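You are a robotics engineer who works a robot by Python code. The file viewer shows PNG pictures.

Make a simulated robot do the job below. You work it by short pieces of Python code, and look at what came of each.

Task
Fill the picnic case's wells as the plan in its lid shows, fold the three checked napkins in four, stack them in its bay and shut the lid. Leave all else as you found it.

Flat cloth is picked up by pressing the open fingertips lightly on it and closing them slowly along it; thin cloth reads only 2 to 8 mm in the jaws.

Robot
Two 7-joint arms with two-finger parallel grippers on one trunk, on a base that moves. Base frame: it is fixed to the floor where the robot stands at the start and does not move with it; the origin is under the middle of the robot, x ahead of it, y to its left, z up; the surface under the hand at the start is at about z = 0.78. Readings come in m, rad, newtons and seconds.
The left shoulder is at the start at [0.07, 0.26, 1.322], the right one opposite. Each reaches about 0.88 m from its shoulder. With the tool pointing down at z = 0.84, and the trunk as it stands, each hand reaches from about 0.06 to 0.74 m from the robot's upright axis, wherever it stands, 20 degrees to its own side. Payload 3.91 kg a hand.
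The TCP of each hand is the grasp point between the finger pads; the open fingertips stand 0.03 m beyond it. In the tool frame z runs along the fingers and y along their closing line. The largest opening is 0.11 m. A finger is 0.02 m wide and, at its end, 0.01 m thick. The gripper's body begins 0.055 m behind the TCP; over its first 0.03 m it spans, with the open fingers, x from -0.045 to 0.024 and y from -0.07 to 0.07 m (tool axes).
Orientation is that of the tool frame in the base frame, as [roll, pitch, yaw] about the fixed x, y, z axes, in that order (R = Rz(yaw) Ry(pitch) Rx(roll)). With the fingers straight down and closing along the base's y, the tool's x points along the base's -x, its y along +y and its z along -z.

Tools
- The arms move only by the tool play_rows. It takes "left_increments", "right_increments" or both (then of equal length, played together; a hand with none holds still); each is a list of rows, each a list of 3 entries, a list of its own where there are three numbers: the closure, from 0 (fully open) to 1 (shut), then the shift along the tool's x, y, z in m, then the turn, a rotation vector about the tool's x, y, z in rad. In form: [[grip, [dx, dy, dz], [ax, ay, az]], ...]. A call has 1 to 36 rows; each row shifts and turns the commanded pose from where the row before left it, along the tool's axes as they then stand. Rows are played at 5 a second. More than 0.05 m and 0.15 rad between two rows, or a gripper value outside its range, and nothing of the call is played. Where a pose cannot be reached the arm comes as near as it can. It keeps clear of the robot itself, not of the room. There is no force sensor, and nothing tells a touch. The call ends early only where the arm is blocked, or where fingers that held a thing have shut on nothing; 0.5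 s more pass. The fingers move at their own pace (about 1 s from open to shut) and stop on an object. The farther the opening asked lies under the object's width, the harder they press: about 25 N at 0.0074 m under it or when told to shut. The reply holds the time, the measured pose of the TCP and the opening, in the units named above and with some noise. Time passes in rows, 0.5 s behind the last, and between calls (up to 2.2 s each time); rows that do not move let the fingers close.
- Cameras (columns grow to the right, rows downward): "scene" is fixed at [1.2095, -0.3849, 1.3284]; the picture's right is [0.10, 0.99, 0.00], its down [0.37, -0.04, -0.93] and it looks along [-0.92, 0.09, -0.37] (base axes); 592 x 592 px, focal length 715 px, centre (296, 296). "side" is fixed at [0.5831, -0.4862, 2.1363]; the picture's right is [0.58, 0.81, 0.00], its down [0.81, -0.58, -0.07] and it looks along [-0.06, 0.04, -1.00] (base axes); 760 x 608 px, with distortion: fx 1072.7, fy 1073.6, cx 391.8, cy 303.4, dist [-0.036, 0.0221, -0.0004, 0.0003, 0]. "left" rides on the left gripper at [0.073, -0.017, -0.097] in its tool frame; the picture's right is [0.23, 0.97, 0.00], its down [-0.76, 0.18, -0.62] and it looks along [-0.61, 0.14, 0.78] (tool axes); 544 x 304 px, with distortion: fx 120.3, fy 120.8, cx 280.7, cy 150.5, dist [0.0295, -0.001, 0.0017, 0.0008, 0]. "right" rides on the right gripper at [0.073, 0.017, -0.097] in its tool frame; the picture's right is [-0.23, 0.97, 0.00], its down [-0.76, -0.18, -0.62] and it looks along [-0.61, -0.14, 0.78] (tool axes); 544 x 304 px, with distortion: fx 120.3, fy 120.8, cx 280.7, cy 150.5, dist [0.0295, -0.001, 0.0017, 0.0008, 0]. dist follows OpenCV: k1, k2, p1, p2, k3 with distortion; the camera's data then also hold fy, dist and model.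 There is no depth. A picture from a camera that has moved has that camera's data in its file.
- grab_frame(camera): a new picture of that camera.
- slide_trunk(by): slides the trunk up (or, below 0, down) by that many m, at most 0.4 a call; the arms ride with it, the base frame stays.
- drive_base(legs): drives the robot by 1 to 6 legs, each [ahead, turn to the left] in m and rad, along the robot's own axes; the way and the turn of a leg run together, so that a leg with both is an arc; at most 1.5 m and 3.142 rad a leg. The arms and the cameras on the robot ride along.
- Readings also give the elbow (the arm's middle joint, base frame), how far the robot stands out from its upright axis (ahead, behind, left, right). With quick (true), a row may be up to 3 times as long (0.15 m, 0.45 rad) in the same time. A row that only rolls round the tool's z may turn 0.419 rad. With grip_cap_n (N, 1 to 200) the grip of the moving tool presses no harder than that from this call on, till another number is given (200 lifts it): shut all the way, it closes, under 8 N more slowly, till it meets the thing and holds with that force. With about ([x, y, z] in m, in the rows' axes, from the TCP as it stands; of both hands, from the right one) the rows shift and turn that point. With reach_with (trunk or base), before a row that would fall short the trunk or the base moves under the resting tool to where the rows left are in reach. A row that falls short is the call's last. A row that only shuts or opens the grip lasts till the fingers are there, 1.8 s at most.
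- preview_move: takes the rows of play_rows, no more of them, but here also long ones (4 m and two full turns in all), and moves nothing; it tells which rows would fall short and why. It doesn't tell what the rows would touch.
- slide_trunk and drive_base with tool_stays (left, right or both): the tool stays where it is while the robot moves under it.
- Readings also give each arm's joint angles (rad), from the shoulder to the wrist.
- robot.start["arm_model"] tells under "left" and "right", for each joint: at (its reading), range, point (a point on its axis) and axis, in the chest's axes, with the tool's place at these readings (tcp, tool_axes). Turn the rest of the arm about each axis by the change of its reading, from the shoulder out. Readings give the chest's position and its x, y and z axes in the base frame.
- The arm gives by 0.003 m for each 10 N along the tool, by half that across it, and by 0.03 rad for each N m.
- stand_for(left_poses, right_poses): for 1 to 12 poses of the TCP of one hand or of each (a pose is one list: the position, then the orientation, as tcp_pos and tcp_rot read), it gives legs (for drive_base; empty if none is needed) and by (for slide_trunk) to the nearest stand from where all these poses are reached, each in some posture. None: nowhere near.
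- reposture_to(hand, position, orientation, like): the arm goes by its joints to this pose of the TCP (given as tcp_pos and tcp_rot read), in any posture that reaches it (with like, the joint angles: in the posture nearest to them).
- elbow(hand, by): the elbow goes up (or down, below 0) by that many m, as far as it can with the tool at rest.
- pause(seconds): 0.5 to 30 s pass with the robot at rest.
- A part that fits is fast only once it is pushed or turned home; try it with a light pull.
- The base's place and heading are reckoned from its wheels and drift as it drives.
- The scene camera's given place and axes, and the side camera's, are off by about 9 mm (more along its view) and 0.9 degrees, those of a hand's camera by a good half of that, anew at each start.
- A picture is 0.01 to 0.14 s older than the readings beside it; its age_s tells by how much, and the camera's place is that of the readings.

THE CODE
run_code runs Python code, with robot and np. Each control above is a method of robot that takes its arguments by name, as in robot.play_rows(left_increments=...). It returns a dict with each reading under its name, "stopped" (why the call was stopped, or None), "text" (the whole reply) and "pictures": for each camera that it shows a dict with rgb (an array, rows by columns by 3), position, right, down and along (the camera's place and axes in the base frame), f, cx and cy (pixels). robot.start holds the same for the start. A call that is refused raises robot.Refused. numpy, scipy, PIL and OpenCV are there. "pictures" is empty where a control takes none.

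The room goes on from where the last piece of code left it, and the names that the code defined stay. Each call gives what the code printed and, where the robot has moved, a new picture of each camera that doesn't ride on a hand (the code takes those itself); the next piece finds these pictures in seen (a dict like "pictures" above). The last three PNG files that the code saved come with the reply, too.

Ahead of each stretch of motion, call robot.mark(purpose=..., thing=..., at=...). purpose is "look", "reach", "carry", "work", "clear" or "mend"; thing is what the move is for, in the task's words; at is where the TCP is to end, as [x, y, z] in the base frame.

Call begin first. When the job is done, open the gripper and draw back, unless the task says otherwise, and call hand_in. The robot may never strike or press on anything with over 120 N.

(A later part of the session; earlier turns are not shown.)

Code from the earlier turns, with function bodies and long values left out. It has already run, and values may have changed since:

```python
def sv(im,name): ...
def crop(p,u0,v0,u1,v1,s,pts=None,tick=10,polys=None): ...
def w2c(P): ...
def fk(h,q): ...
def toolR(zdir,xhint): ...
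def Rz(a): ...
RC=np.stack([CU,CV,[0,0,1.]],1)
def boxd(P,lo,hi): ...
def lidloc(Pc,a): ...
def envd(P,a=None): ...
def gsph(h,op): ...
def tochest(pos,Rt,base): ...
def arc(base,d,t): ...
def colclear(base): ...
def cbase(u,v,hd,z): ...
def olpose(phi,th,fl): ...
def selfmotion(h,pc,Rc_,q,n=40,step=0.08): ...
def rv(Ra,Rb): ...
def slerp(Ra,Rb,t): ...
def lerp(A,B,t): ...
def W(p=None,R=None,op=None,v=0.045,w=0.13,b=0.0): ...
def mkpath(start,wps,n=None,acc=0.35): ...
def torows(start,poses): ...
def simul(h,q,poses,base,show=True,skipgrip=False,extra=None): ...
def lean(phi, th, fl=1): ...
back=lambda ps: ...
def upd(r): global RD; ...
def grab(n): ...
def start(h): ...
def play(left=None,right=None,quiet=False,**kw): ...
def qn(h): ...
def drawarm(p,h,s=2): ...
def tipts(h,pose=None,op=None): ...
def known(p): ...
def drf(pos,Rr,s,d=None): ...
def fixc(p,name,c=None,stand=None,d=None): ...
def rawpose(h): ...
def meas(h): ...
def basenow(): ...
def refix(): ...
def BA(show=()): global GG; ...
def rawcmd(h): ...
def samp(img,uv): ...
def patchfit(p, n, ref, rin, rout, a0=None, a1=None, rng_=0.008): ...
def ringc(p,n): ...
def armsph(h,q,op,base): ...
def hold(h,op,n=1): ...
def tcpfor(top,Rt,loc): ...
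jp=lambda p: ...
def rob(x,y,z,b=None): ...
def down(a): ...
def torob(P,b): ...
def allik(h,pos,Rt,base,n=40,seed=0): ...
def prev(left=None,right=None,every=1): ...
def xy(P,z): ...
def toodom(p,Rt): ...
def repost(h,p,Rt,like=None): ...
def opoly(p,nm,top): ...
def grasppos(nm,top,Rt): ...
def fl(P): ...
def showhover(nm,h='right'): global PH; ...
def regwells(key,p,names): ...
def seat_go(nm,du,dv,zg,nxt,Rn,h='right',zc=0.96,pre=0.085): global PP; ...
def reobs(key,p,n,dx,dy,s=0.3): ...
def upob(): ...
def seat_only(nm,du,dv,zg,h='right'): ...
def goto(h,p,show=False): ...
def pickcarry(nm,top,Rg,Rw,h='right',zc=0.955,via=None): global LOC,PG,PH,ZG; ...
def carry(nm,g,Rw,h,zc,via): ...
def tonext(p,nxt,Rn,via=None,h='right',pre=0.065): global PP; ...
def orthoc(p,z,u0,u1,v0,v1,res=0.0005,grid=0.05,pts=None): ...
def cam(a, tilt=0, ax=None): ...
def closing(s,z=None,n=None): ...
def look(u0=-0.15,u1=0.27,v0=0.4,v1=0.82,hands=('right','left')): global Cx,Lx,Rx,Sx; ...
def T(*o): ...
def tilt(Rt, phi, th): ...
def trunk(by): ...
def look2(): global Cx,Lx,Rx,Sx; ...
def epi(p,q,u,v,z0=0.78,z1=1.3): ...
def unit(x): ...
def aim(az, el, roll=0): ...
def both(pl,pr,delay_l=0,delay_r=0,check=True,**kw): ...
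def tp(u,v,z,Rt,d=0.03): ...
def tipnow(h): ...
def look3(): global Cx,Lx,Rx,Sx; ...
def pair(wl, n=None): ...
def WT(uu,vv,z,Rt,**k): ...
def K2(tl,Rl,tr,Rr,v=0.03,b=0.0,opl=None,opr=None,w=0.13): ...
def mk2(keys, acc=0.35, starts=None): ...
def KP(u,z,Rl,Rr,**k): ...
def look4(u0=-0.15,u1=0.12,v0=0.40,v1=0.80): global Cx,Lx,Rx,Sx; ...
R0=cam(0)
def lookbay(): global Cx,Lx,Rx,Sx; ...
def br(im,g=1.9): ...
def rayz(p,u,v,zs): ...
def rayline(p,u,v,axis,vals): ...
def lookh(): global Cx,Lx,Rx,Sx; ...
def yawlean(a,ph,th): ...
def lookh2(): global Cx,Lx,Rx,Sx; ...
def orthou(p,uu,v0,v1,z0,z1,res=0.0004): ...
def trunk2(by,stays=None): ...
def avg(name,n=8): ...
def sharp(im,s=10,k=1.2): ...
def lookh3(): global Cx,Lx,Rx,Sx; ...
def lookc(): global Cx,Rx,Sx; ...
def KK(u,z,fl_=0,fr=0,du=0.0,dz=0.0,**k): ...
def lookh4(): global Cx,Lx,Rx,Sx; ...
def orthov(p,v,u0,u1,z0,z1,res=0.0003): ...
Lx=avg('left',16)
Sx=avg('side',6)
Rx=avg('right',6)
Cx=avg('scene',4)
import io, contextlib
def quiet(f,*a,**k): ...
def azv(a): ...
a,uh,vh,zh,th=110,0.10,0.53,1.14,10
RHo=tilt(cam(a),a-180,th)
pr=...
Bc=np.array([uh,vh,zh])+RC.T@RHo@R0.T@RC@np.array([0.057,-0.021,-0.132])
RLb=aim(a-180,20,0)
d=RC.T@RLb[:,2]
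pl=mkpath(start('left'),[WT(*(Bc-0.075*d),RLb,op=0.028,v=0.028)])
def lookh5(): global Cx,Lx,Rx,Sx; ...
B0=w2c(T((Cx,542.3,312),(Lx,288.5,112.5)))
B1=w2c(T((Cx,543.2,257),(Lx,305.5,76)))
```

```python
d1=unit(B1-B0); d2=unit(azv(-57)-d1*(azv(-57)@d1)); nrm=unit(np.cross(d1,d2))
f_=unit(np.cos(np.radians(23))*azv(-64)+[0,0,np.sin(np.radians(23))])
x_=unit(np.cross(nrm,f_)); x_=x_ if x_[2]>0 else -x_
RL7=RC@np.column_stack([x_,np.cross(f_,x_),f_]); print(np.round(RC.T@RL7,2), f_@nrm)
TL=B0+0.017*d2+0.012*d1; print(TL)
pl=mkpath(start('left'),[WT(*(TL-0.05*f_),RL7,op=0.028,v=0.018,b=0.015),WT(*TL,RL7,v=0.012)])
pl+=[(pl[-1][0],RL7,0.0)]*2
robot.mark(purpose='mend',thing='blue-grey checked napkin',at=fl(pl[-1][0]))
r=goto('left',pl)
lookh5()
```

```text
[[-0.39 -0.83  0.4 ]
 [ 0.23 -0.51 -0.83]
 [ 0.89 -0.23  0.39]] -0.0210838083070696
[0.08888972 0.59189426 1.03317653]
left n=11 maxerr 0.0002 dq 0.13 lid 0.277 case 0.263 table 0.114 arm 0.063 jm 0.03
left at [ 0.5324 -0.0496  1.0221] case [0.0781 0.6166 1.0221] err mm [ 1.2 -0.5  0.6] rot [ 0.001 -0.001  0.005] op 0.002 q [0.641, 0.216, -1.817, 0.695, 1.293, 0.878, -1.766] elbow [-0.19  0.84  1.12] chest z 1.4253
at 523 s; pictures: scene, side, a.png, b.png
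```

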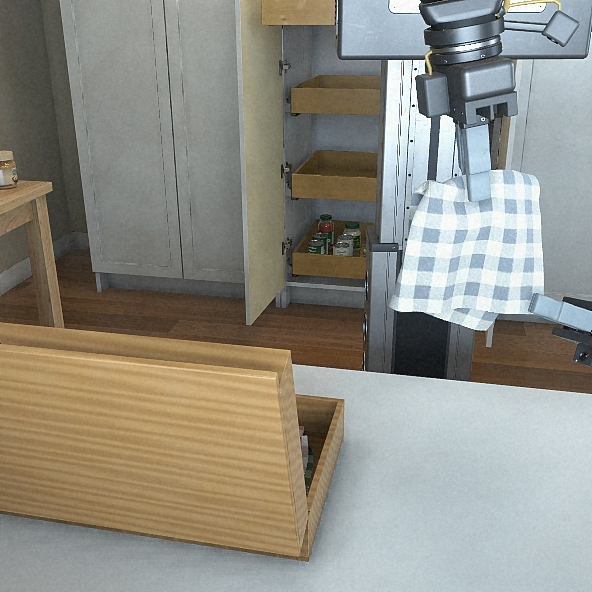

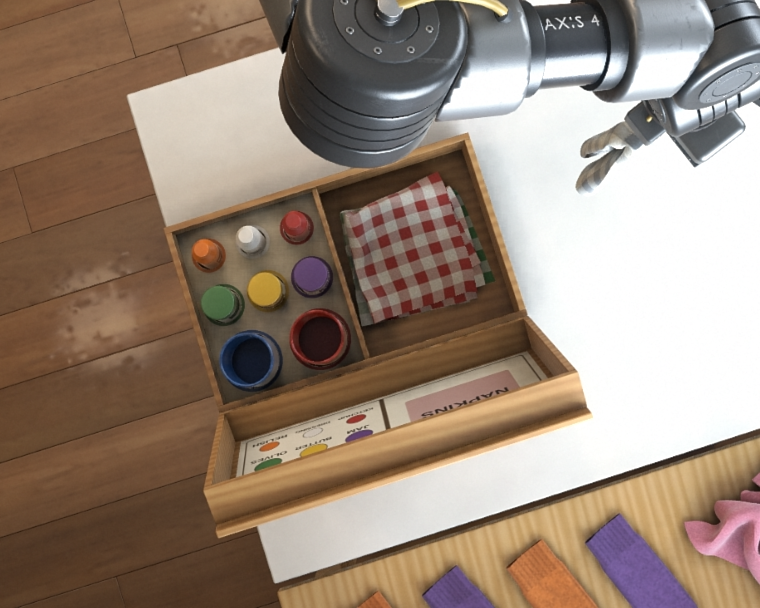

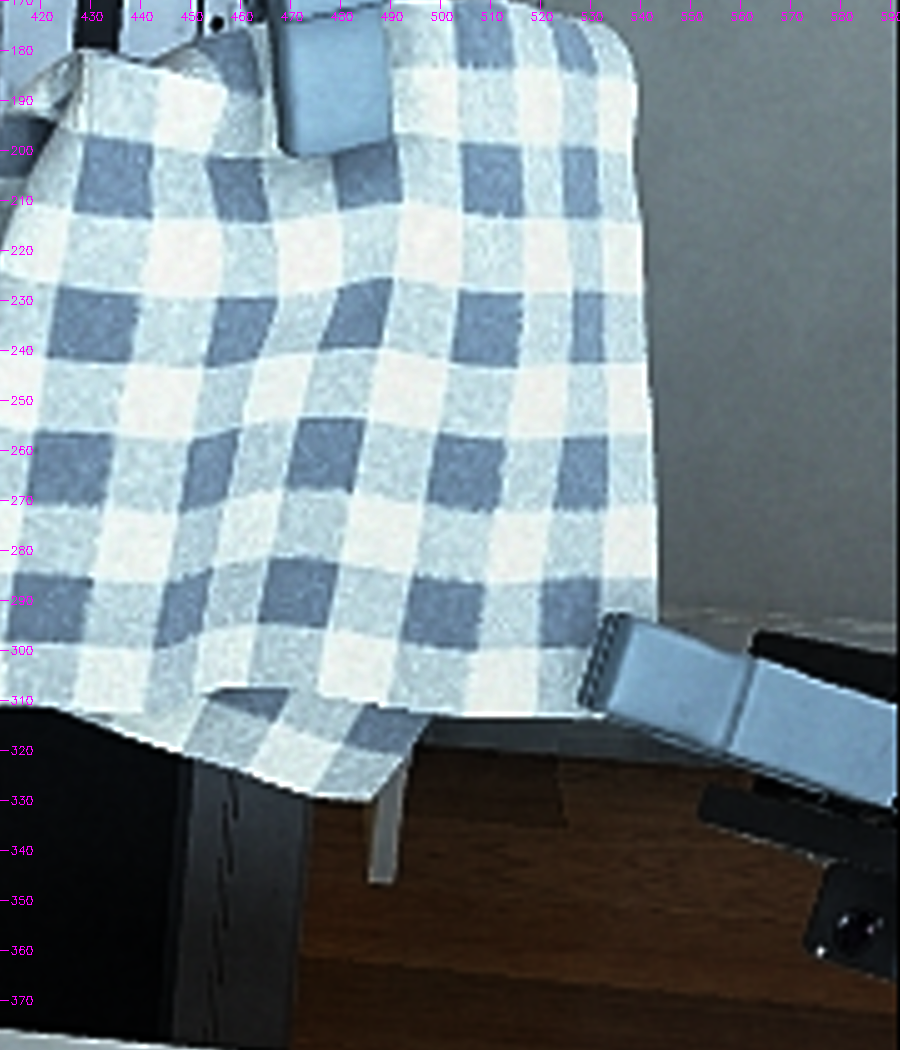

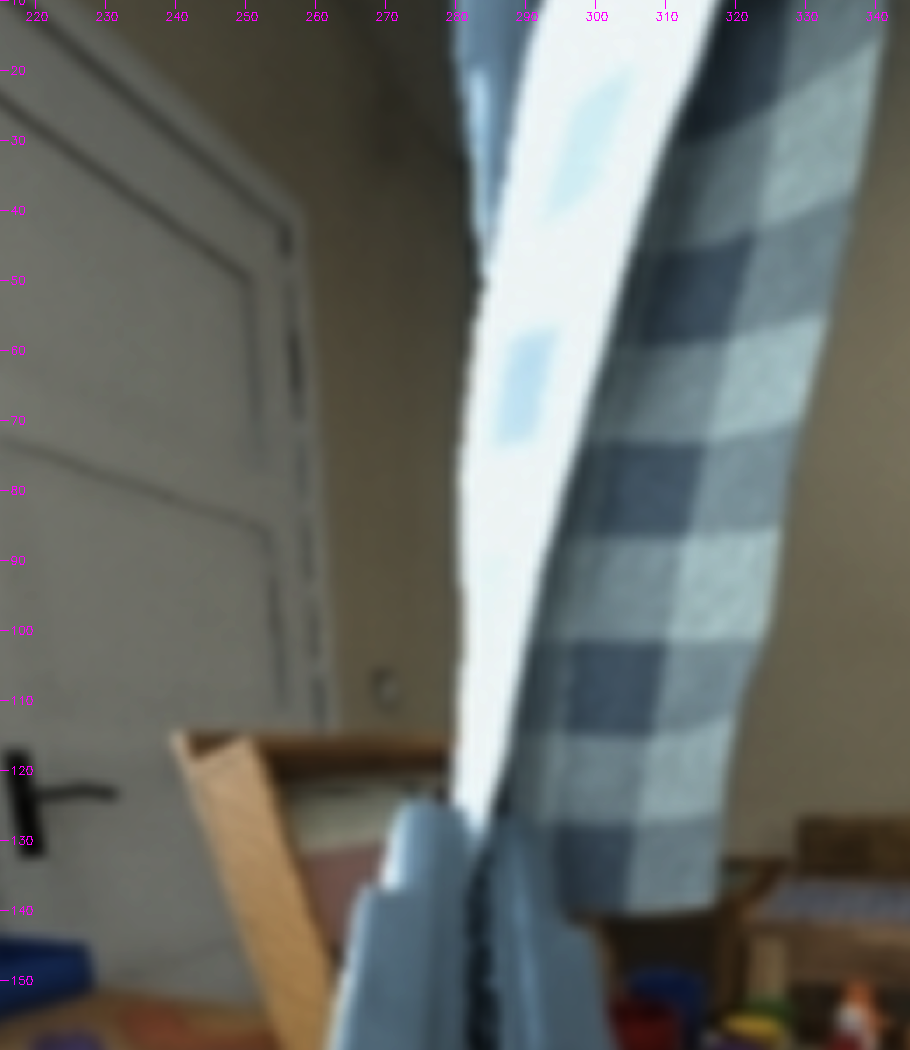

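```python
s=start('right'); RR4=aim(55,-8,0)
pr=[(s[0],s[1],0.02),(s[0],s[1],0.04)]
pr+=mkpath(pr[-1],[WT(0.095,0.50,1.165,RHo,op=0.04,v=0.02,b=0.02),WT(0.06,0.44,1.10,slerp(RHo,RR4,0.4),op=0.036,v=0.03,b=0.04),WT(0.03,0.43,0.975,RR4,op=0.032,v=0.03)])
for a,ph,th,u_,v_,z_ in [(-75,110,28,0.07,0.62,1.228),(-70,120,30,0.07,0.62,1.228),(-60,120,30,0.06,0.62,1.228)]:
    RLy=yawlean(a,ph,th)
    pl=mkpath(start('left'),[WT(0.085,0.62,1.10,slerp(RL7,RLy,0.3),op=0.0,v=0.02,b=0.03),WT(u_,v_,z_,RLy,op=0.0,v=0.02,w=0.11)])
    t=prev(left=pl); print(t[:100]); simul('left',qn('left'),pl,basenow(),show=False)
    if 'every' in t: break
if 'every' in t:
    robot.mark(purpose='mend',thing='blue-grey checked napkin',at=fl(pl[-1][0]))
    r=both(pl,pr,delay_l=3)
    if r: upd(robot.pause(seconds=1)); lookh3()
```

```text
every row is in reach
left n=16 maxerr 0.0002 dq 0.24 lid 0.282 case 0.276 table 0.155 arm 0.103 jm 0.03
left n=19 maxerr 0.0002 dq 0.24 lid 0.278 case 0.269 table 0.143 arm 0.087 jm 0.03
right n=19 maxerr 0.0002 dq 0.22 lid 0.216 case 0.103 table 0.159 arm 0.141 jm 0.30
left at [ 0.5262 -0.03    1.2551] case [0.0661 0.6333 1.2551] err mm [ 0.9 -0.2  0.6] rot [ 0.005  0.003 -0.008] op 0.002 q [2.059, 0.412, -2.101, 1.976, -0.604, 0.201, -1.428] elbow [-0.1   0.93  1.58] chest z 1.4257
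right at [ 0.4036 -0.2306  0.9816] case [0.012  0.4045 0.9816] err mm [-1.3 -0.8  2.4] rot [ 0.005 -0.    -0.002] op 0.0339 q [0.476, 0.819, -1.792, 1.829, 0.815, 0.024, -2.477] elbow [-0.13  0.01  1.17] chest z 1.4257
at 529 s; pictures: scene, side, a.png, b.png
```

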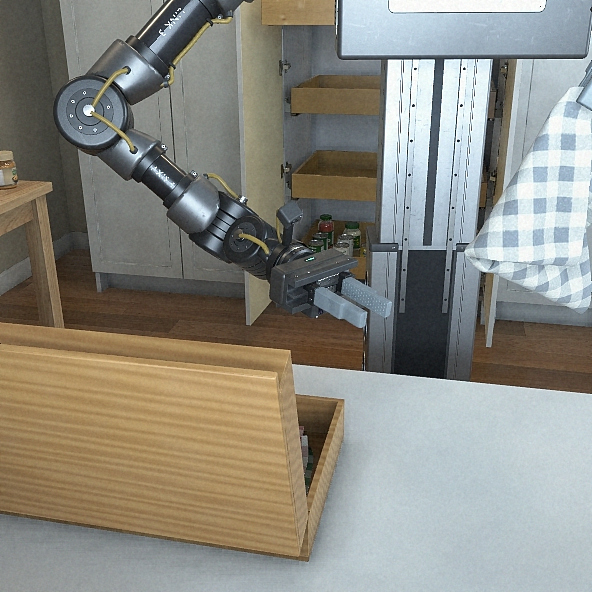

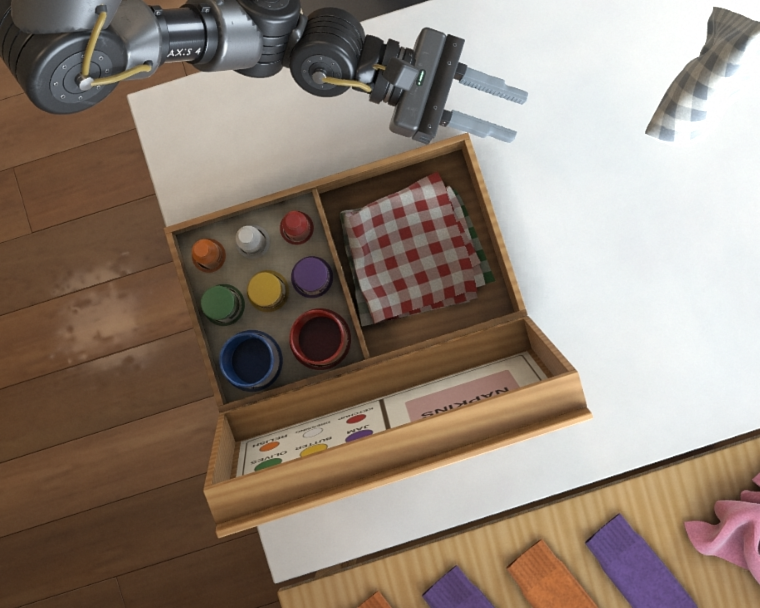

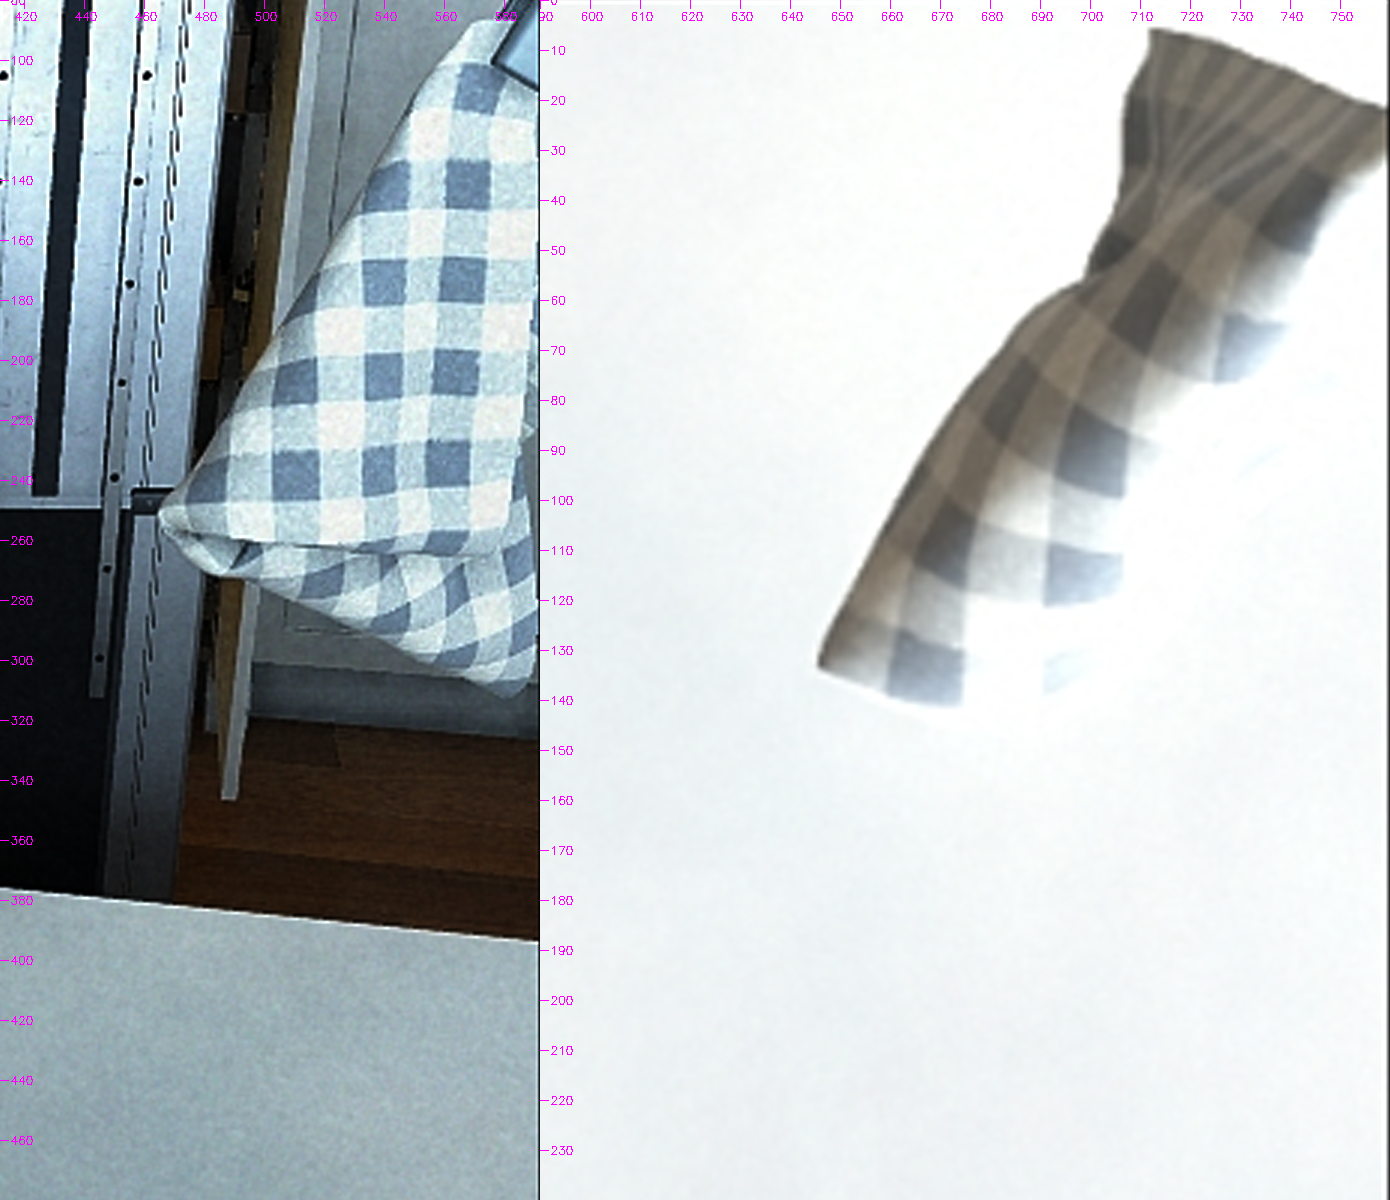

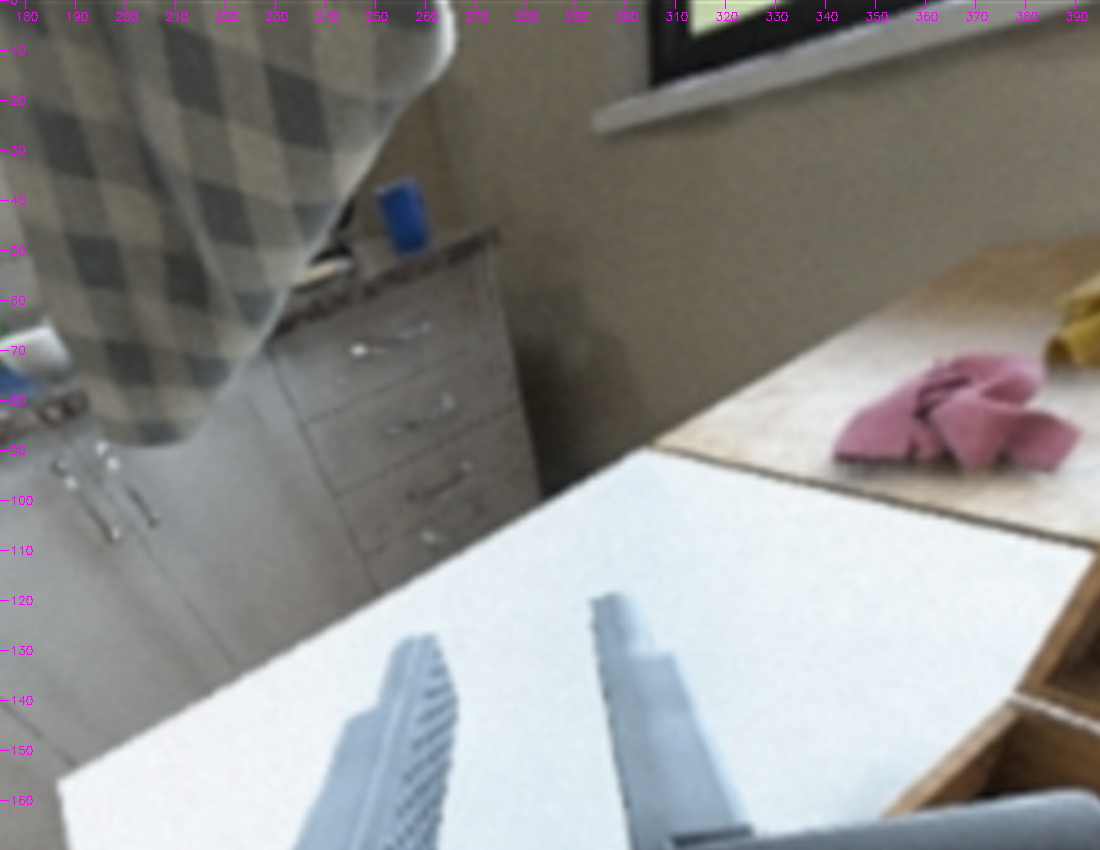

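```python
Lx=avg('left',6); Rx=avg('right',6); Cx=avg('scene',6)
sv(br(crop(Lx,150,0,420,220,5,tick=20),1.1),'a.png')
sv(br(crop(Rx,100,0,300,110,6,tick=20),1.4),'b.png')
im=crop(Cx,452,60,592,330,5,tick=10); im=np.clip(255*(im/255.)**2.0,0,255).astype(np.uint8); sv(im,'c.png')
```

```text
at 531 s; pictures: a.png, b.png, c.png
```

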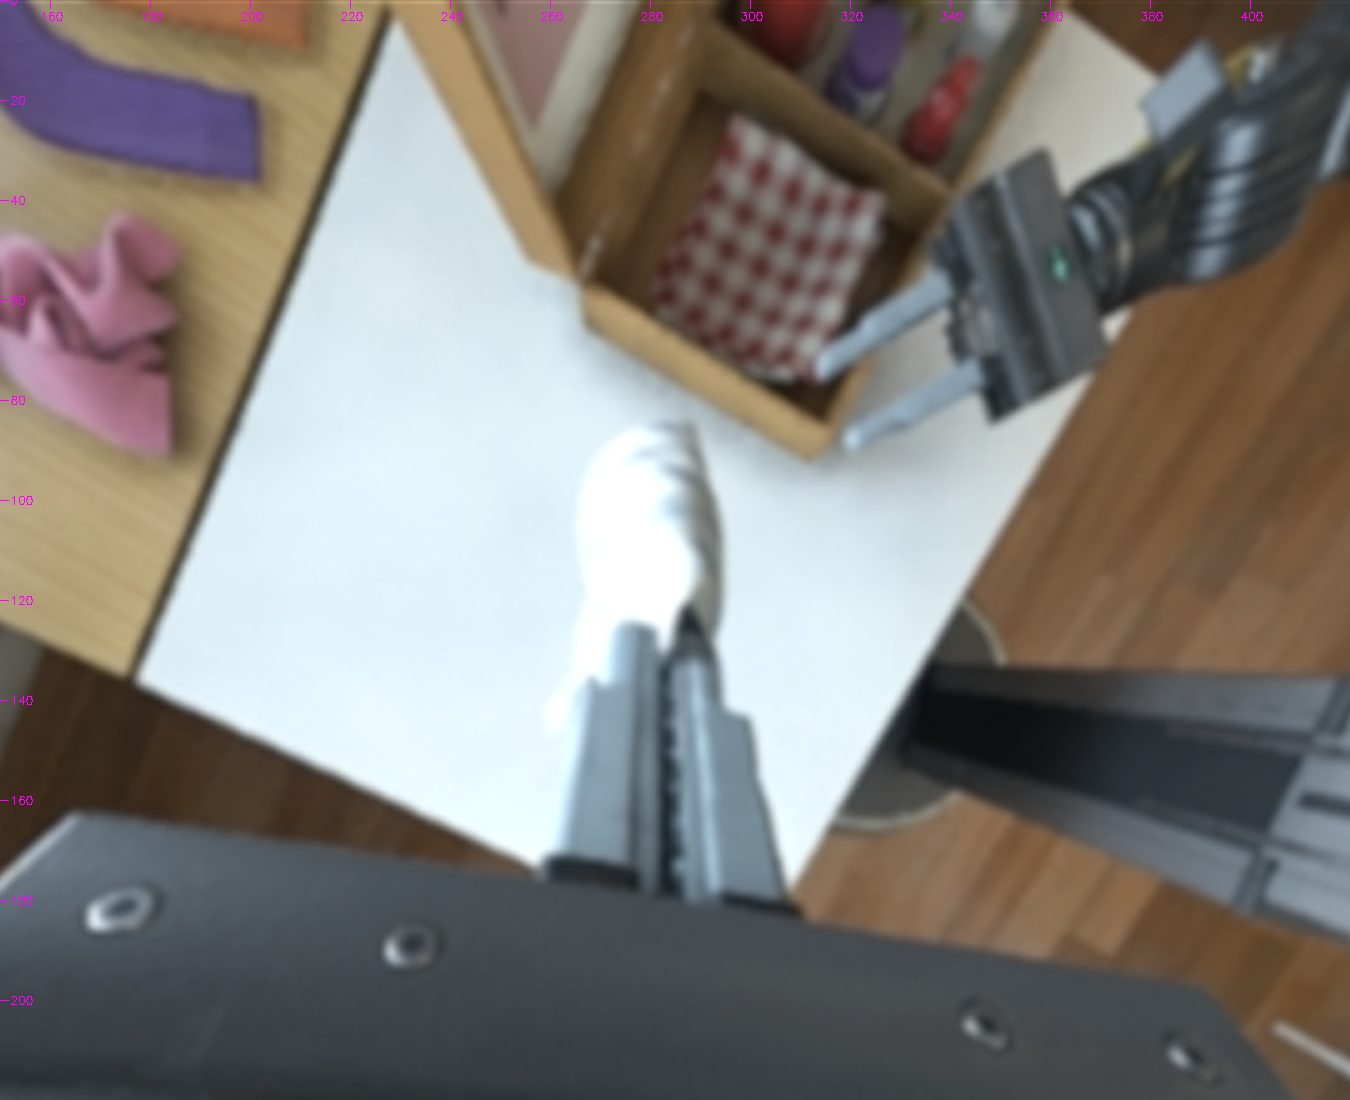

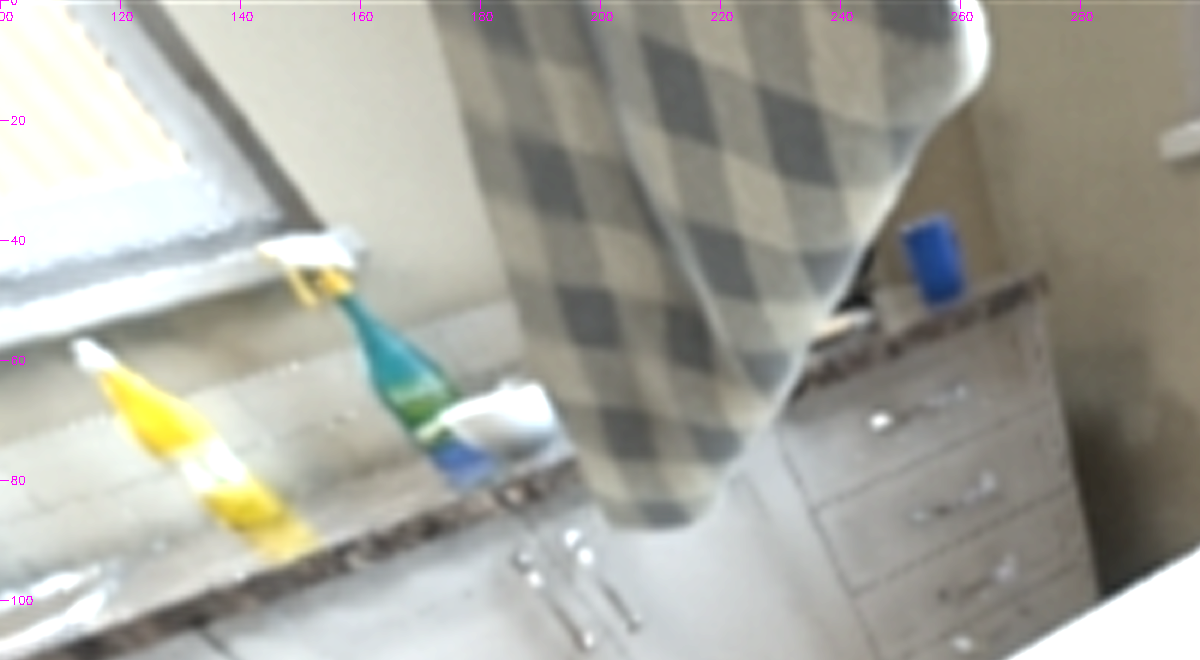

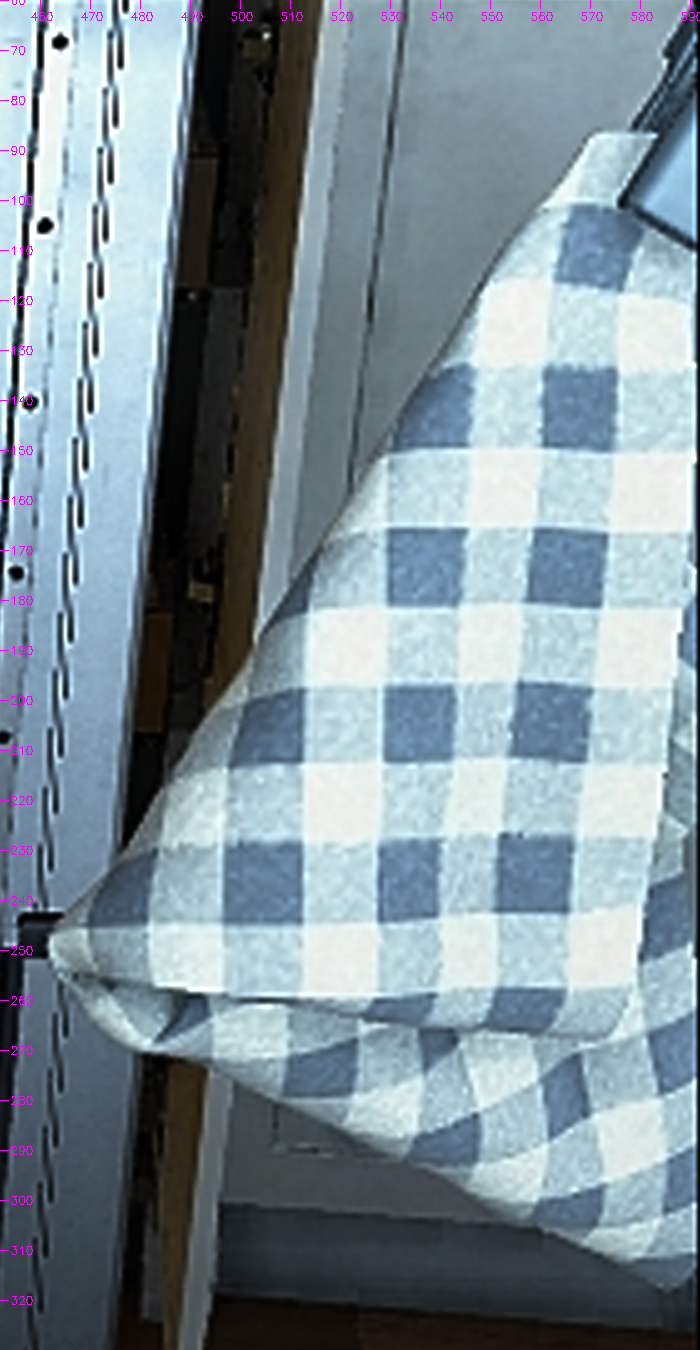

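```python
Sx=avg('side',6)
T((Sx,712,6),(Rx,200,87.5))
T((Cx,586,318),(Rx,212,87.5))
T((Cx,462,249),(Sx,646,133))
T((Cx,462,249),(Rx,264,10))
print(tipnow('left'))
sv(br(crop(Sx,630,0,760,150,8,tick=10),0.95),'a.png')
im=crop(Lx,230,70,330,200,8,tick=10); im=np.clip(255*(im/255.)**4,0,255).astype(np.uint8); sv(im,'b.png')
```

```text
[-0.0137  0.6579  1.0057] [[0.8, 5.0], [-2.9, 0.2]]
[0.0146 0.6648 0.9919] [[0.8, -2.5], [1.3, 1.1]]
[0.1038 0.5205 1.0912] [[1.0, -0.2], [-0.9, 0.4]]
[0.0972 0.5186 1.0803] [[-1.8, 7.7], [-4.3, -9.3]]
[0.07093697 0.61955037 1.22856126]
at 531 s; pictures: a.png, b.png
```

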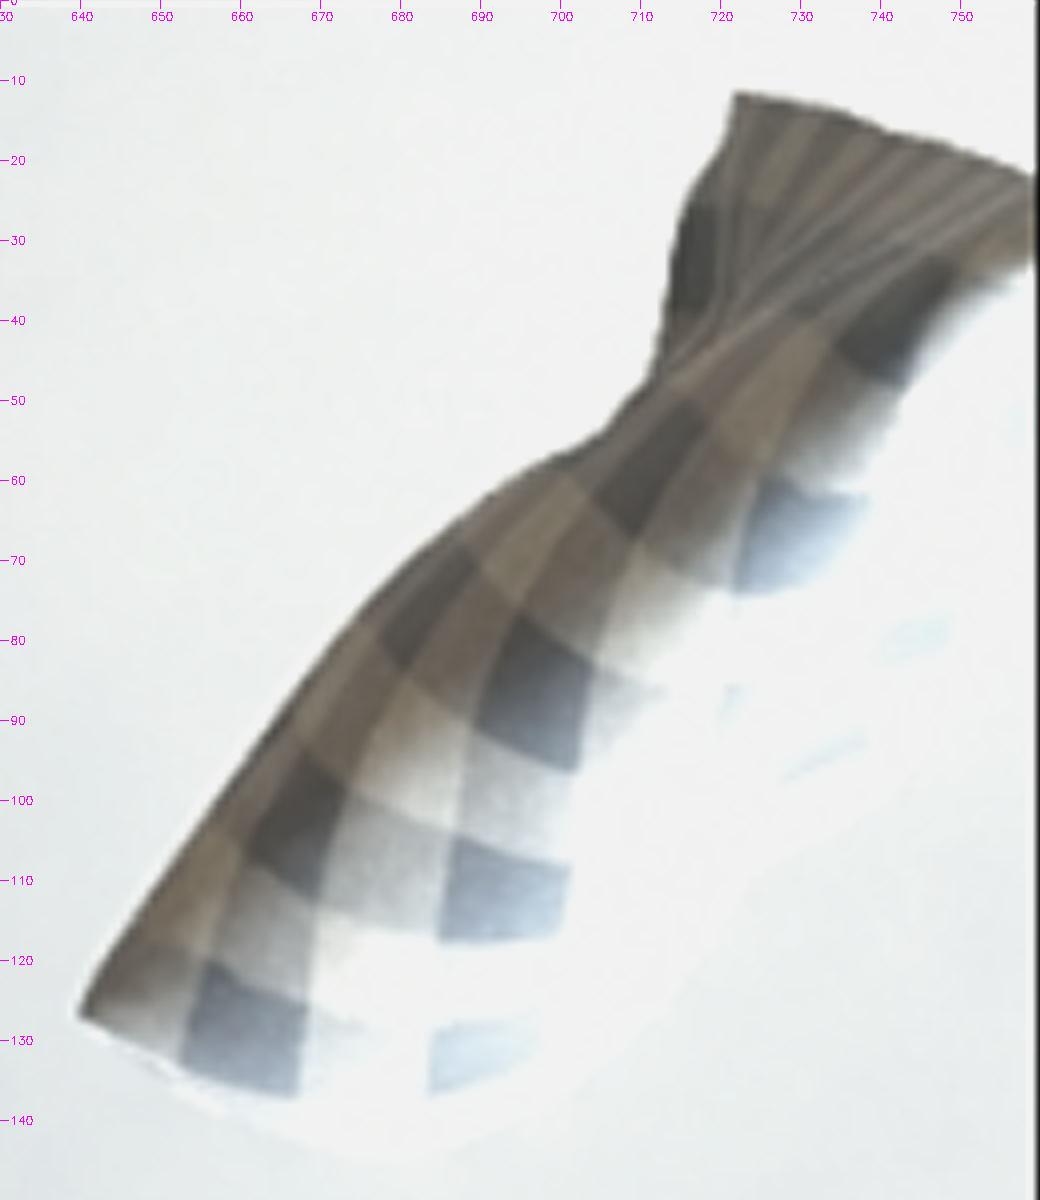

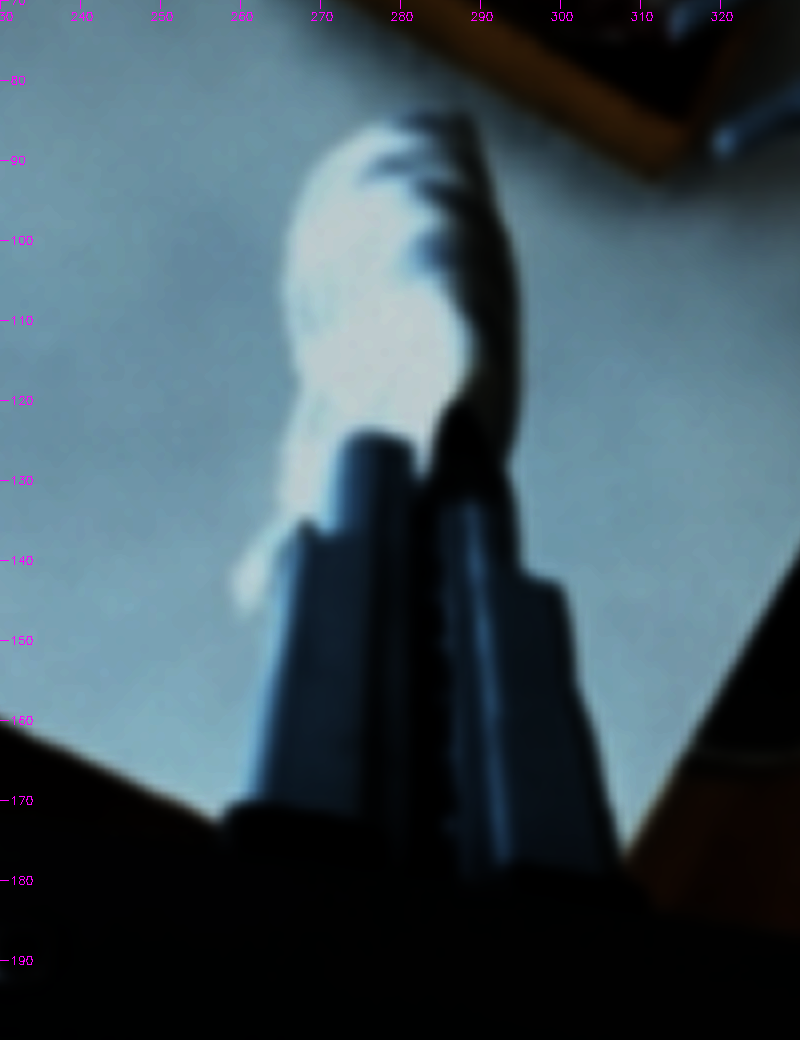

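```python
RLy=yawlean(5,125,26)
pl=mkpath(start('left'),[WT(0.10,0.615,1.228,RLy,op=0.0,v=0.012,w=0.075)])
RR4=aim(55,0,0)
pr=mkpath(start('right'),[WT(0.0,0.465,0.99,RR4,op=0.028,v=0.01)],n=len(pl))
robot.mark(purpose='mend',thing='blue-grey checked napkin',at=fl(pr[-1][0]))
r=both(pl,pr)
def lookc2():
    global Sx,Cx,Rx
    Sx=grab('side'); Cx=grab('scene'); Rx=grab('right')
    im=crop(Cx,432,80,592,400,4,tick=20); im=np.clip(255*(im/255.)**1.8,0,255).astype(np.uint8)
    sv(np.hstack([im,crop(Sx,560,0,760,256,5,tick=10)]),'a.png'); sv(br(crop(Rx,195,0,365,160,7,tick=10),1.3),'b.png')
if r: upd(robot.pause(seconds=2)); lookc2()
```

```text
left n=20 maxerr 0.0002 dq 0.07 lid 0.343 case 0.447 table 0.444 arm 0.487 jm 0.47
right n=20 maxerr 0.0001 dq 0.01 lid 0.217 case 0.104 table 0.159 arm 0.142 jm 0.44
left at [ 0.5491 -0.0462  1.2561] case [0.0929 0.6251 1.2561] err mm [ 0.2 -0.8  1.1] rot [ 0.001  0.003 -0.004] op 0.002 q [2.0, 0.36, -1.979, 1.915, -0.78, 0.105, -0.059] elbow [-0.08  0.92  1.57] chest z 1.425
right at [ 0.386  -0.1881  0.9929] case [-0.0181  0.4395  0.9929] err mm [-1.1 -0.6  2.9] rot [-0.    -0.004  0.003] op 0.0278 q [0.389, 0.717, -1.773, 1.81, 0.922, 0.11, -2.569] elbow [-0.14  0.04  1.14] chest z 1.425
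at 537 s; pictures: scene, side, a.png, b.png
```

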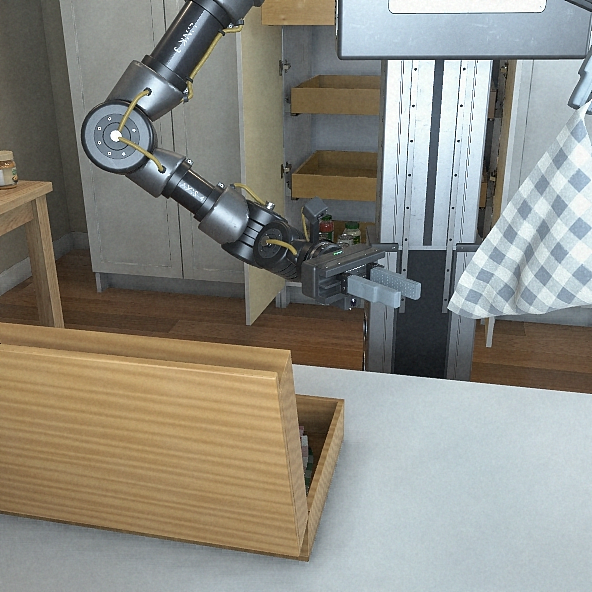

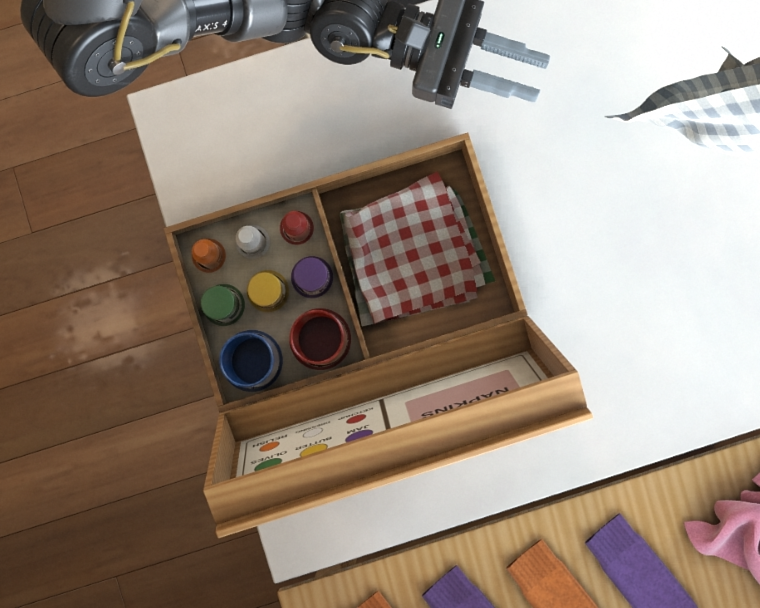

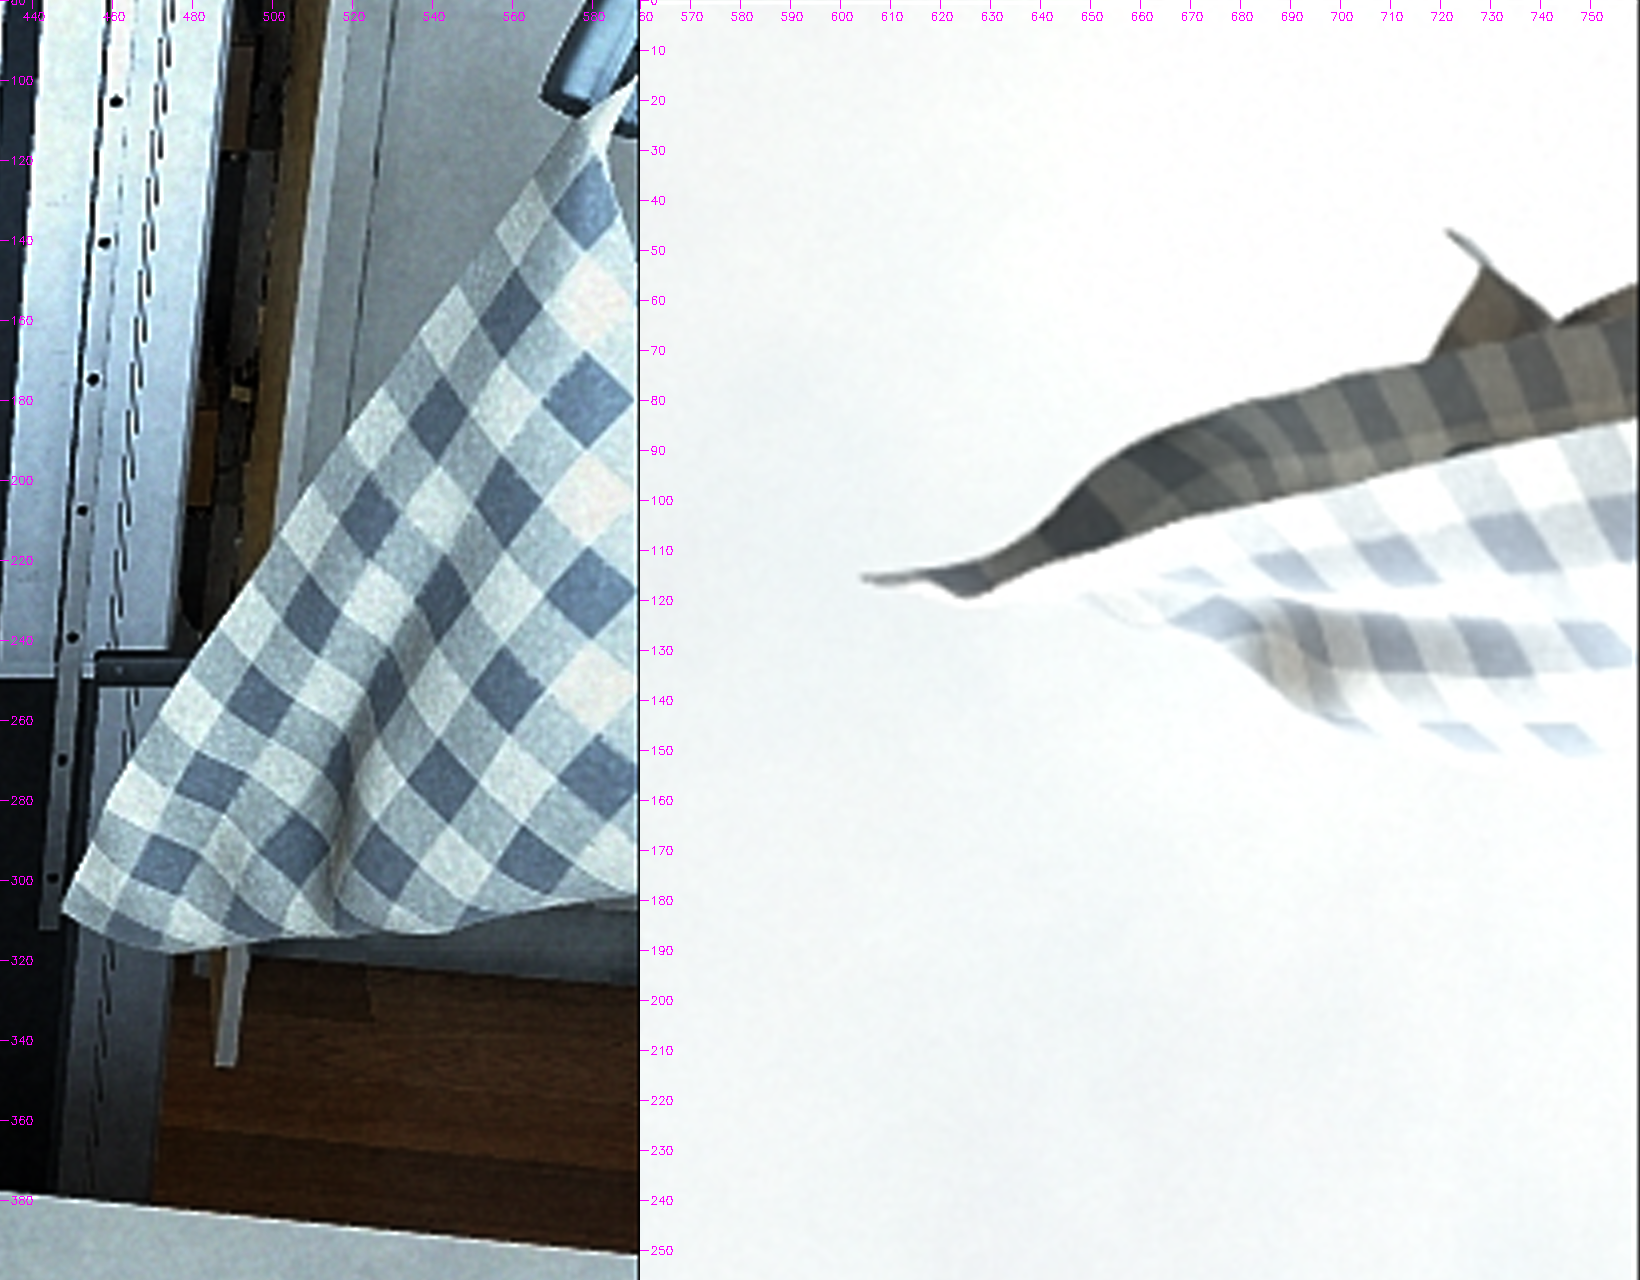

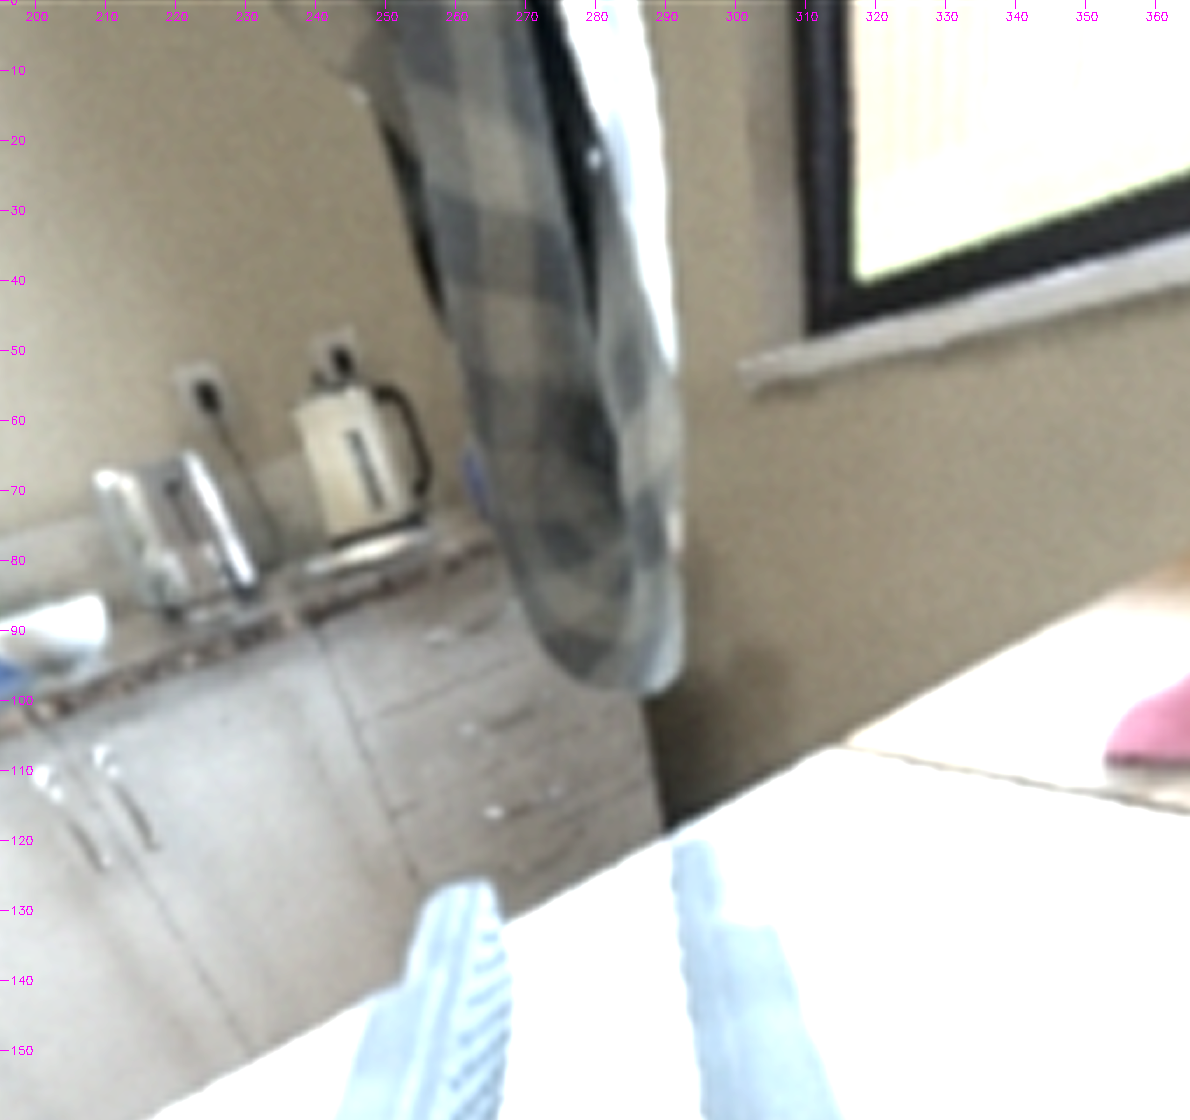

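```python
A0=w2c(T((Cx,447.5,307),(Sx,604,115.5)))
A1=w2c(T((Cx,470,318),(Sx,626,119.5)))
A2=w2c(T((Cx,471,259),(Sx,652,109)))
T((Cx,447.5,307),(Rx,291,97))
ims=[]
for i in range(3):
    S_=grab('side'); C_=grab('scene')
    ims.append(np.vstack([crop(S_,590,90,670,140,6,tick=10),crop(C_,432,270,512,330,6,tick=10)]))
sv(np.hstack(ims),'a.png')
```

```text
[0.0596 0.5098 1.0075] [[-0.4, 0.1], [0.4, -0.2]]
[0.0695 0.5338 1.0005] [[-1.3, 0.3], [1.3, -0.6]]
[0.0805 0.5348 1.0745] [[4.8, -1.2], [-4.7, 2.1]]
[0.0586 0.5098 1.0064] [[-0.5, 0.6], [-0.4, -0.4]]
at 538 s; pictures: a.png
```

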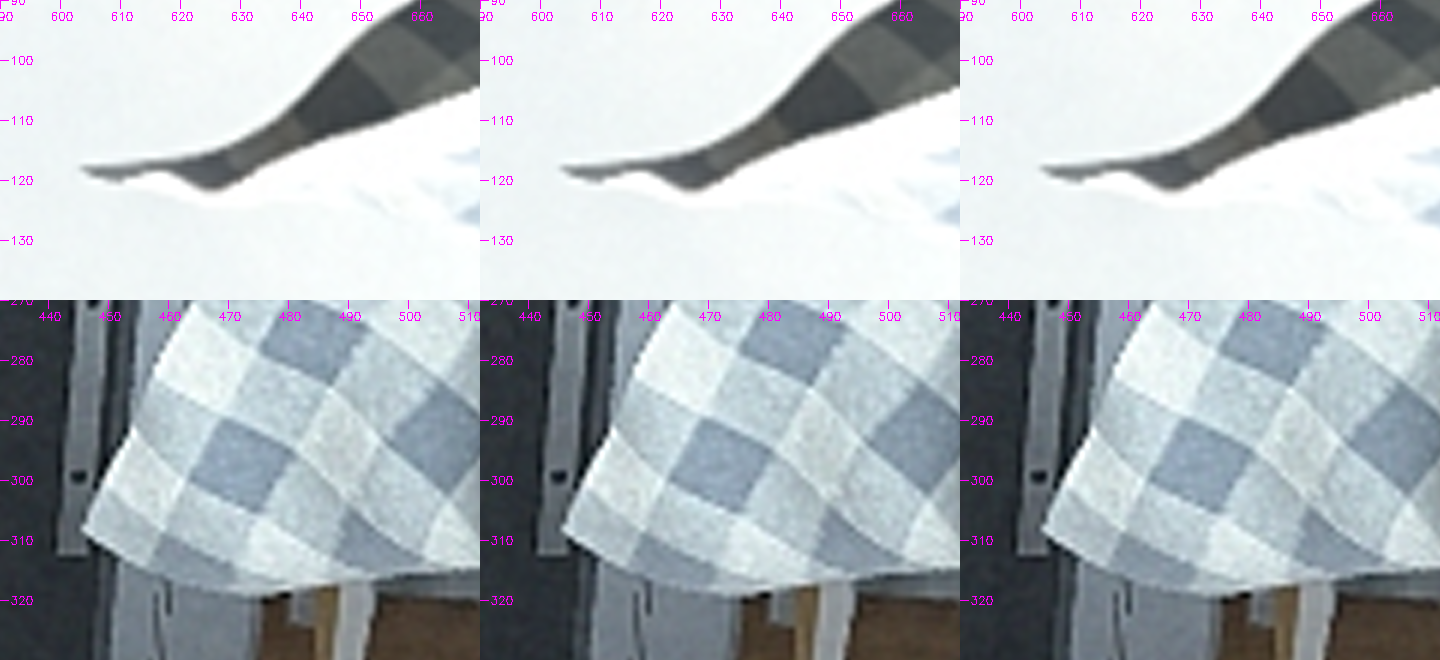

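```python
Sx=grab('side'); Cx=grab('scene')
A0=w2c(T((Cx,446,308.5),(Sx,603.5,118)))
RR5=aim(68,-12,0); dR=RC.T@RR5[:,2]; TR=A0+0.014*dR+0.0105*unit(np.array([0.1,0.38,0.92])); print(TR)
p=mkpath(start('right'),[WT(*(TR-0.035*dR),RR5,op=0.028,v=0.018,b=0.012),WT(*TR,RR5,v=0.011)])
p+=[(p[-1][0],RR5,0.028)]+[(p[-1][0],RR5,0.0)]*2
robot.mark(purpose='mend',thing='blue-grey checked napkin',at=fl(p[-1][0]))
r=goto('right',p)
Sx=grab('side'); Cx=grab('scene'); Rx=grab('right')
sv(np.hstack([crop(Sx,570,70,670,170,8,tick=10),crop(Rx,235,60,325,160,8,tick=10),crop(Cx,420,250,500,350,8,tick=10)]),'a.png')
```

```text
[0.0619 0.5085 1.0066] [[-0.2, 0.1], [0.2, -0.1]]
[0.06808182 0.52521533 1.01336987]
right n=11 maxerr 0.0002 dq 0.11 lid 0.185 case 0.116 table 0.167 arm 0.147 jm 0.45
right at [ 0.4744 -0.1564  1.0215] case [0.0562 0.4971 1.0215] err mm [-1.2 -0.6  1.9] rot [0.004 0.004 0.002] op 0.0017 q [0.764, 0.714, -1.796, 1.826, 0.468, -0.077, -2.321] elbow [-0.05  0.05  1.2 ] chest z 1.4255
at 540 s; pictures: scene, side
```

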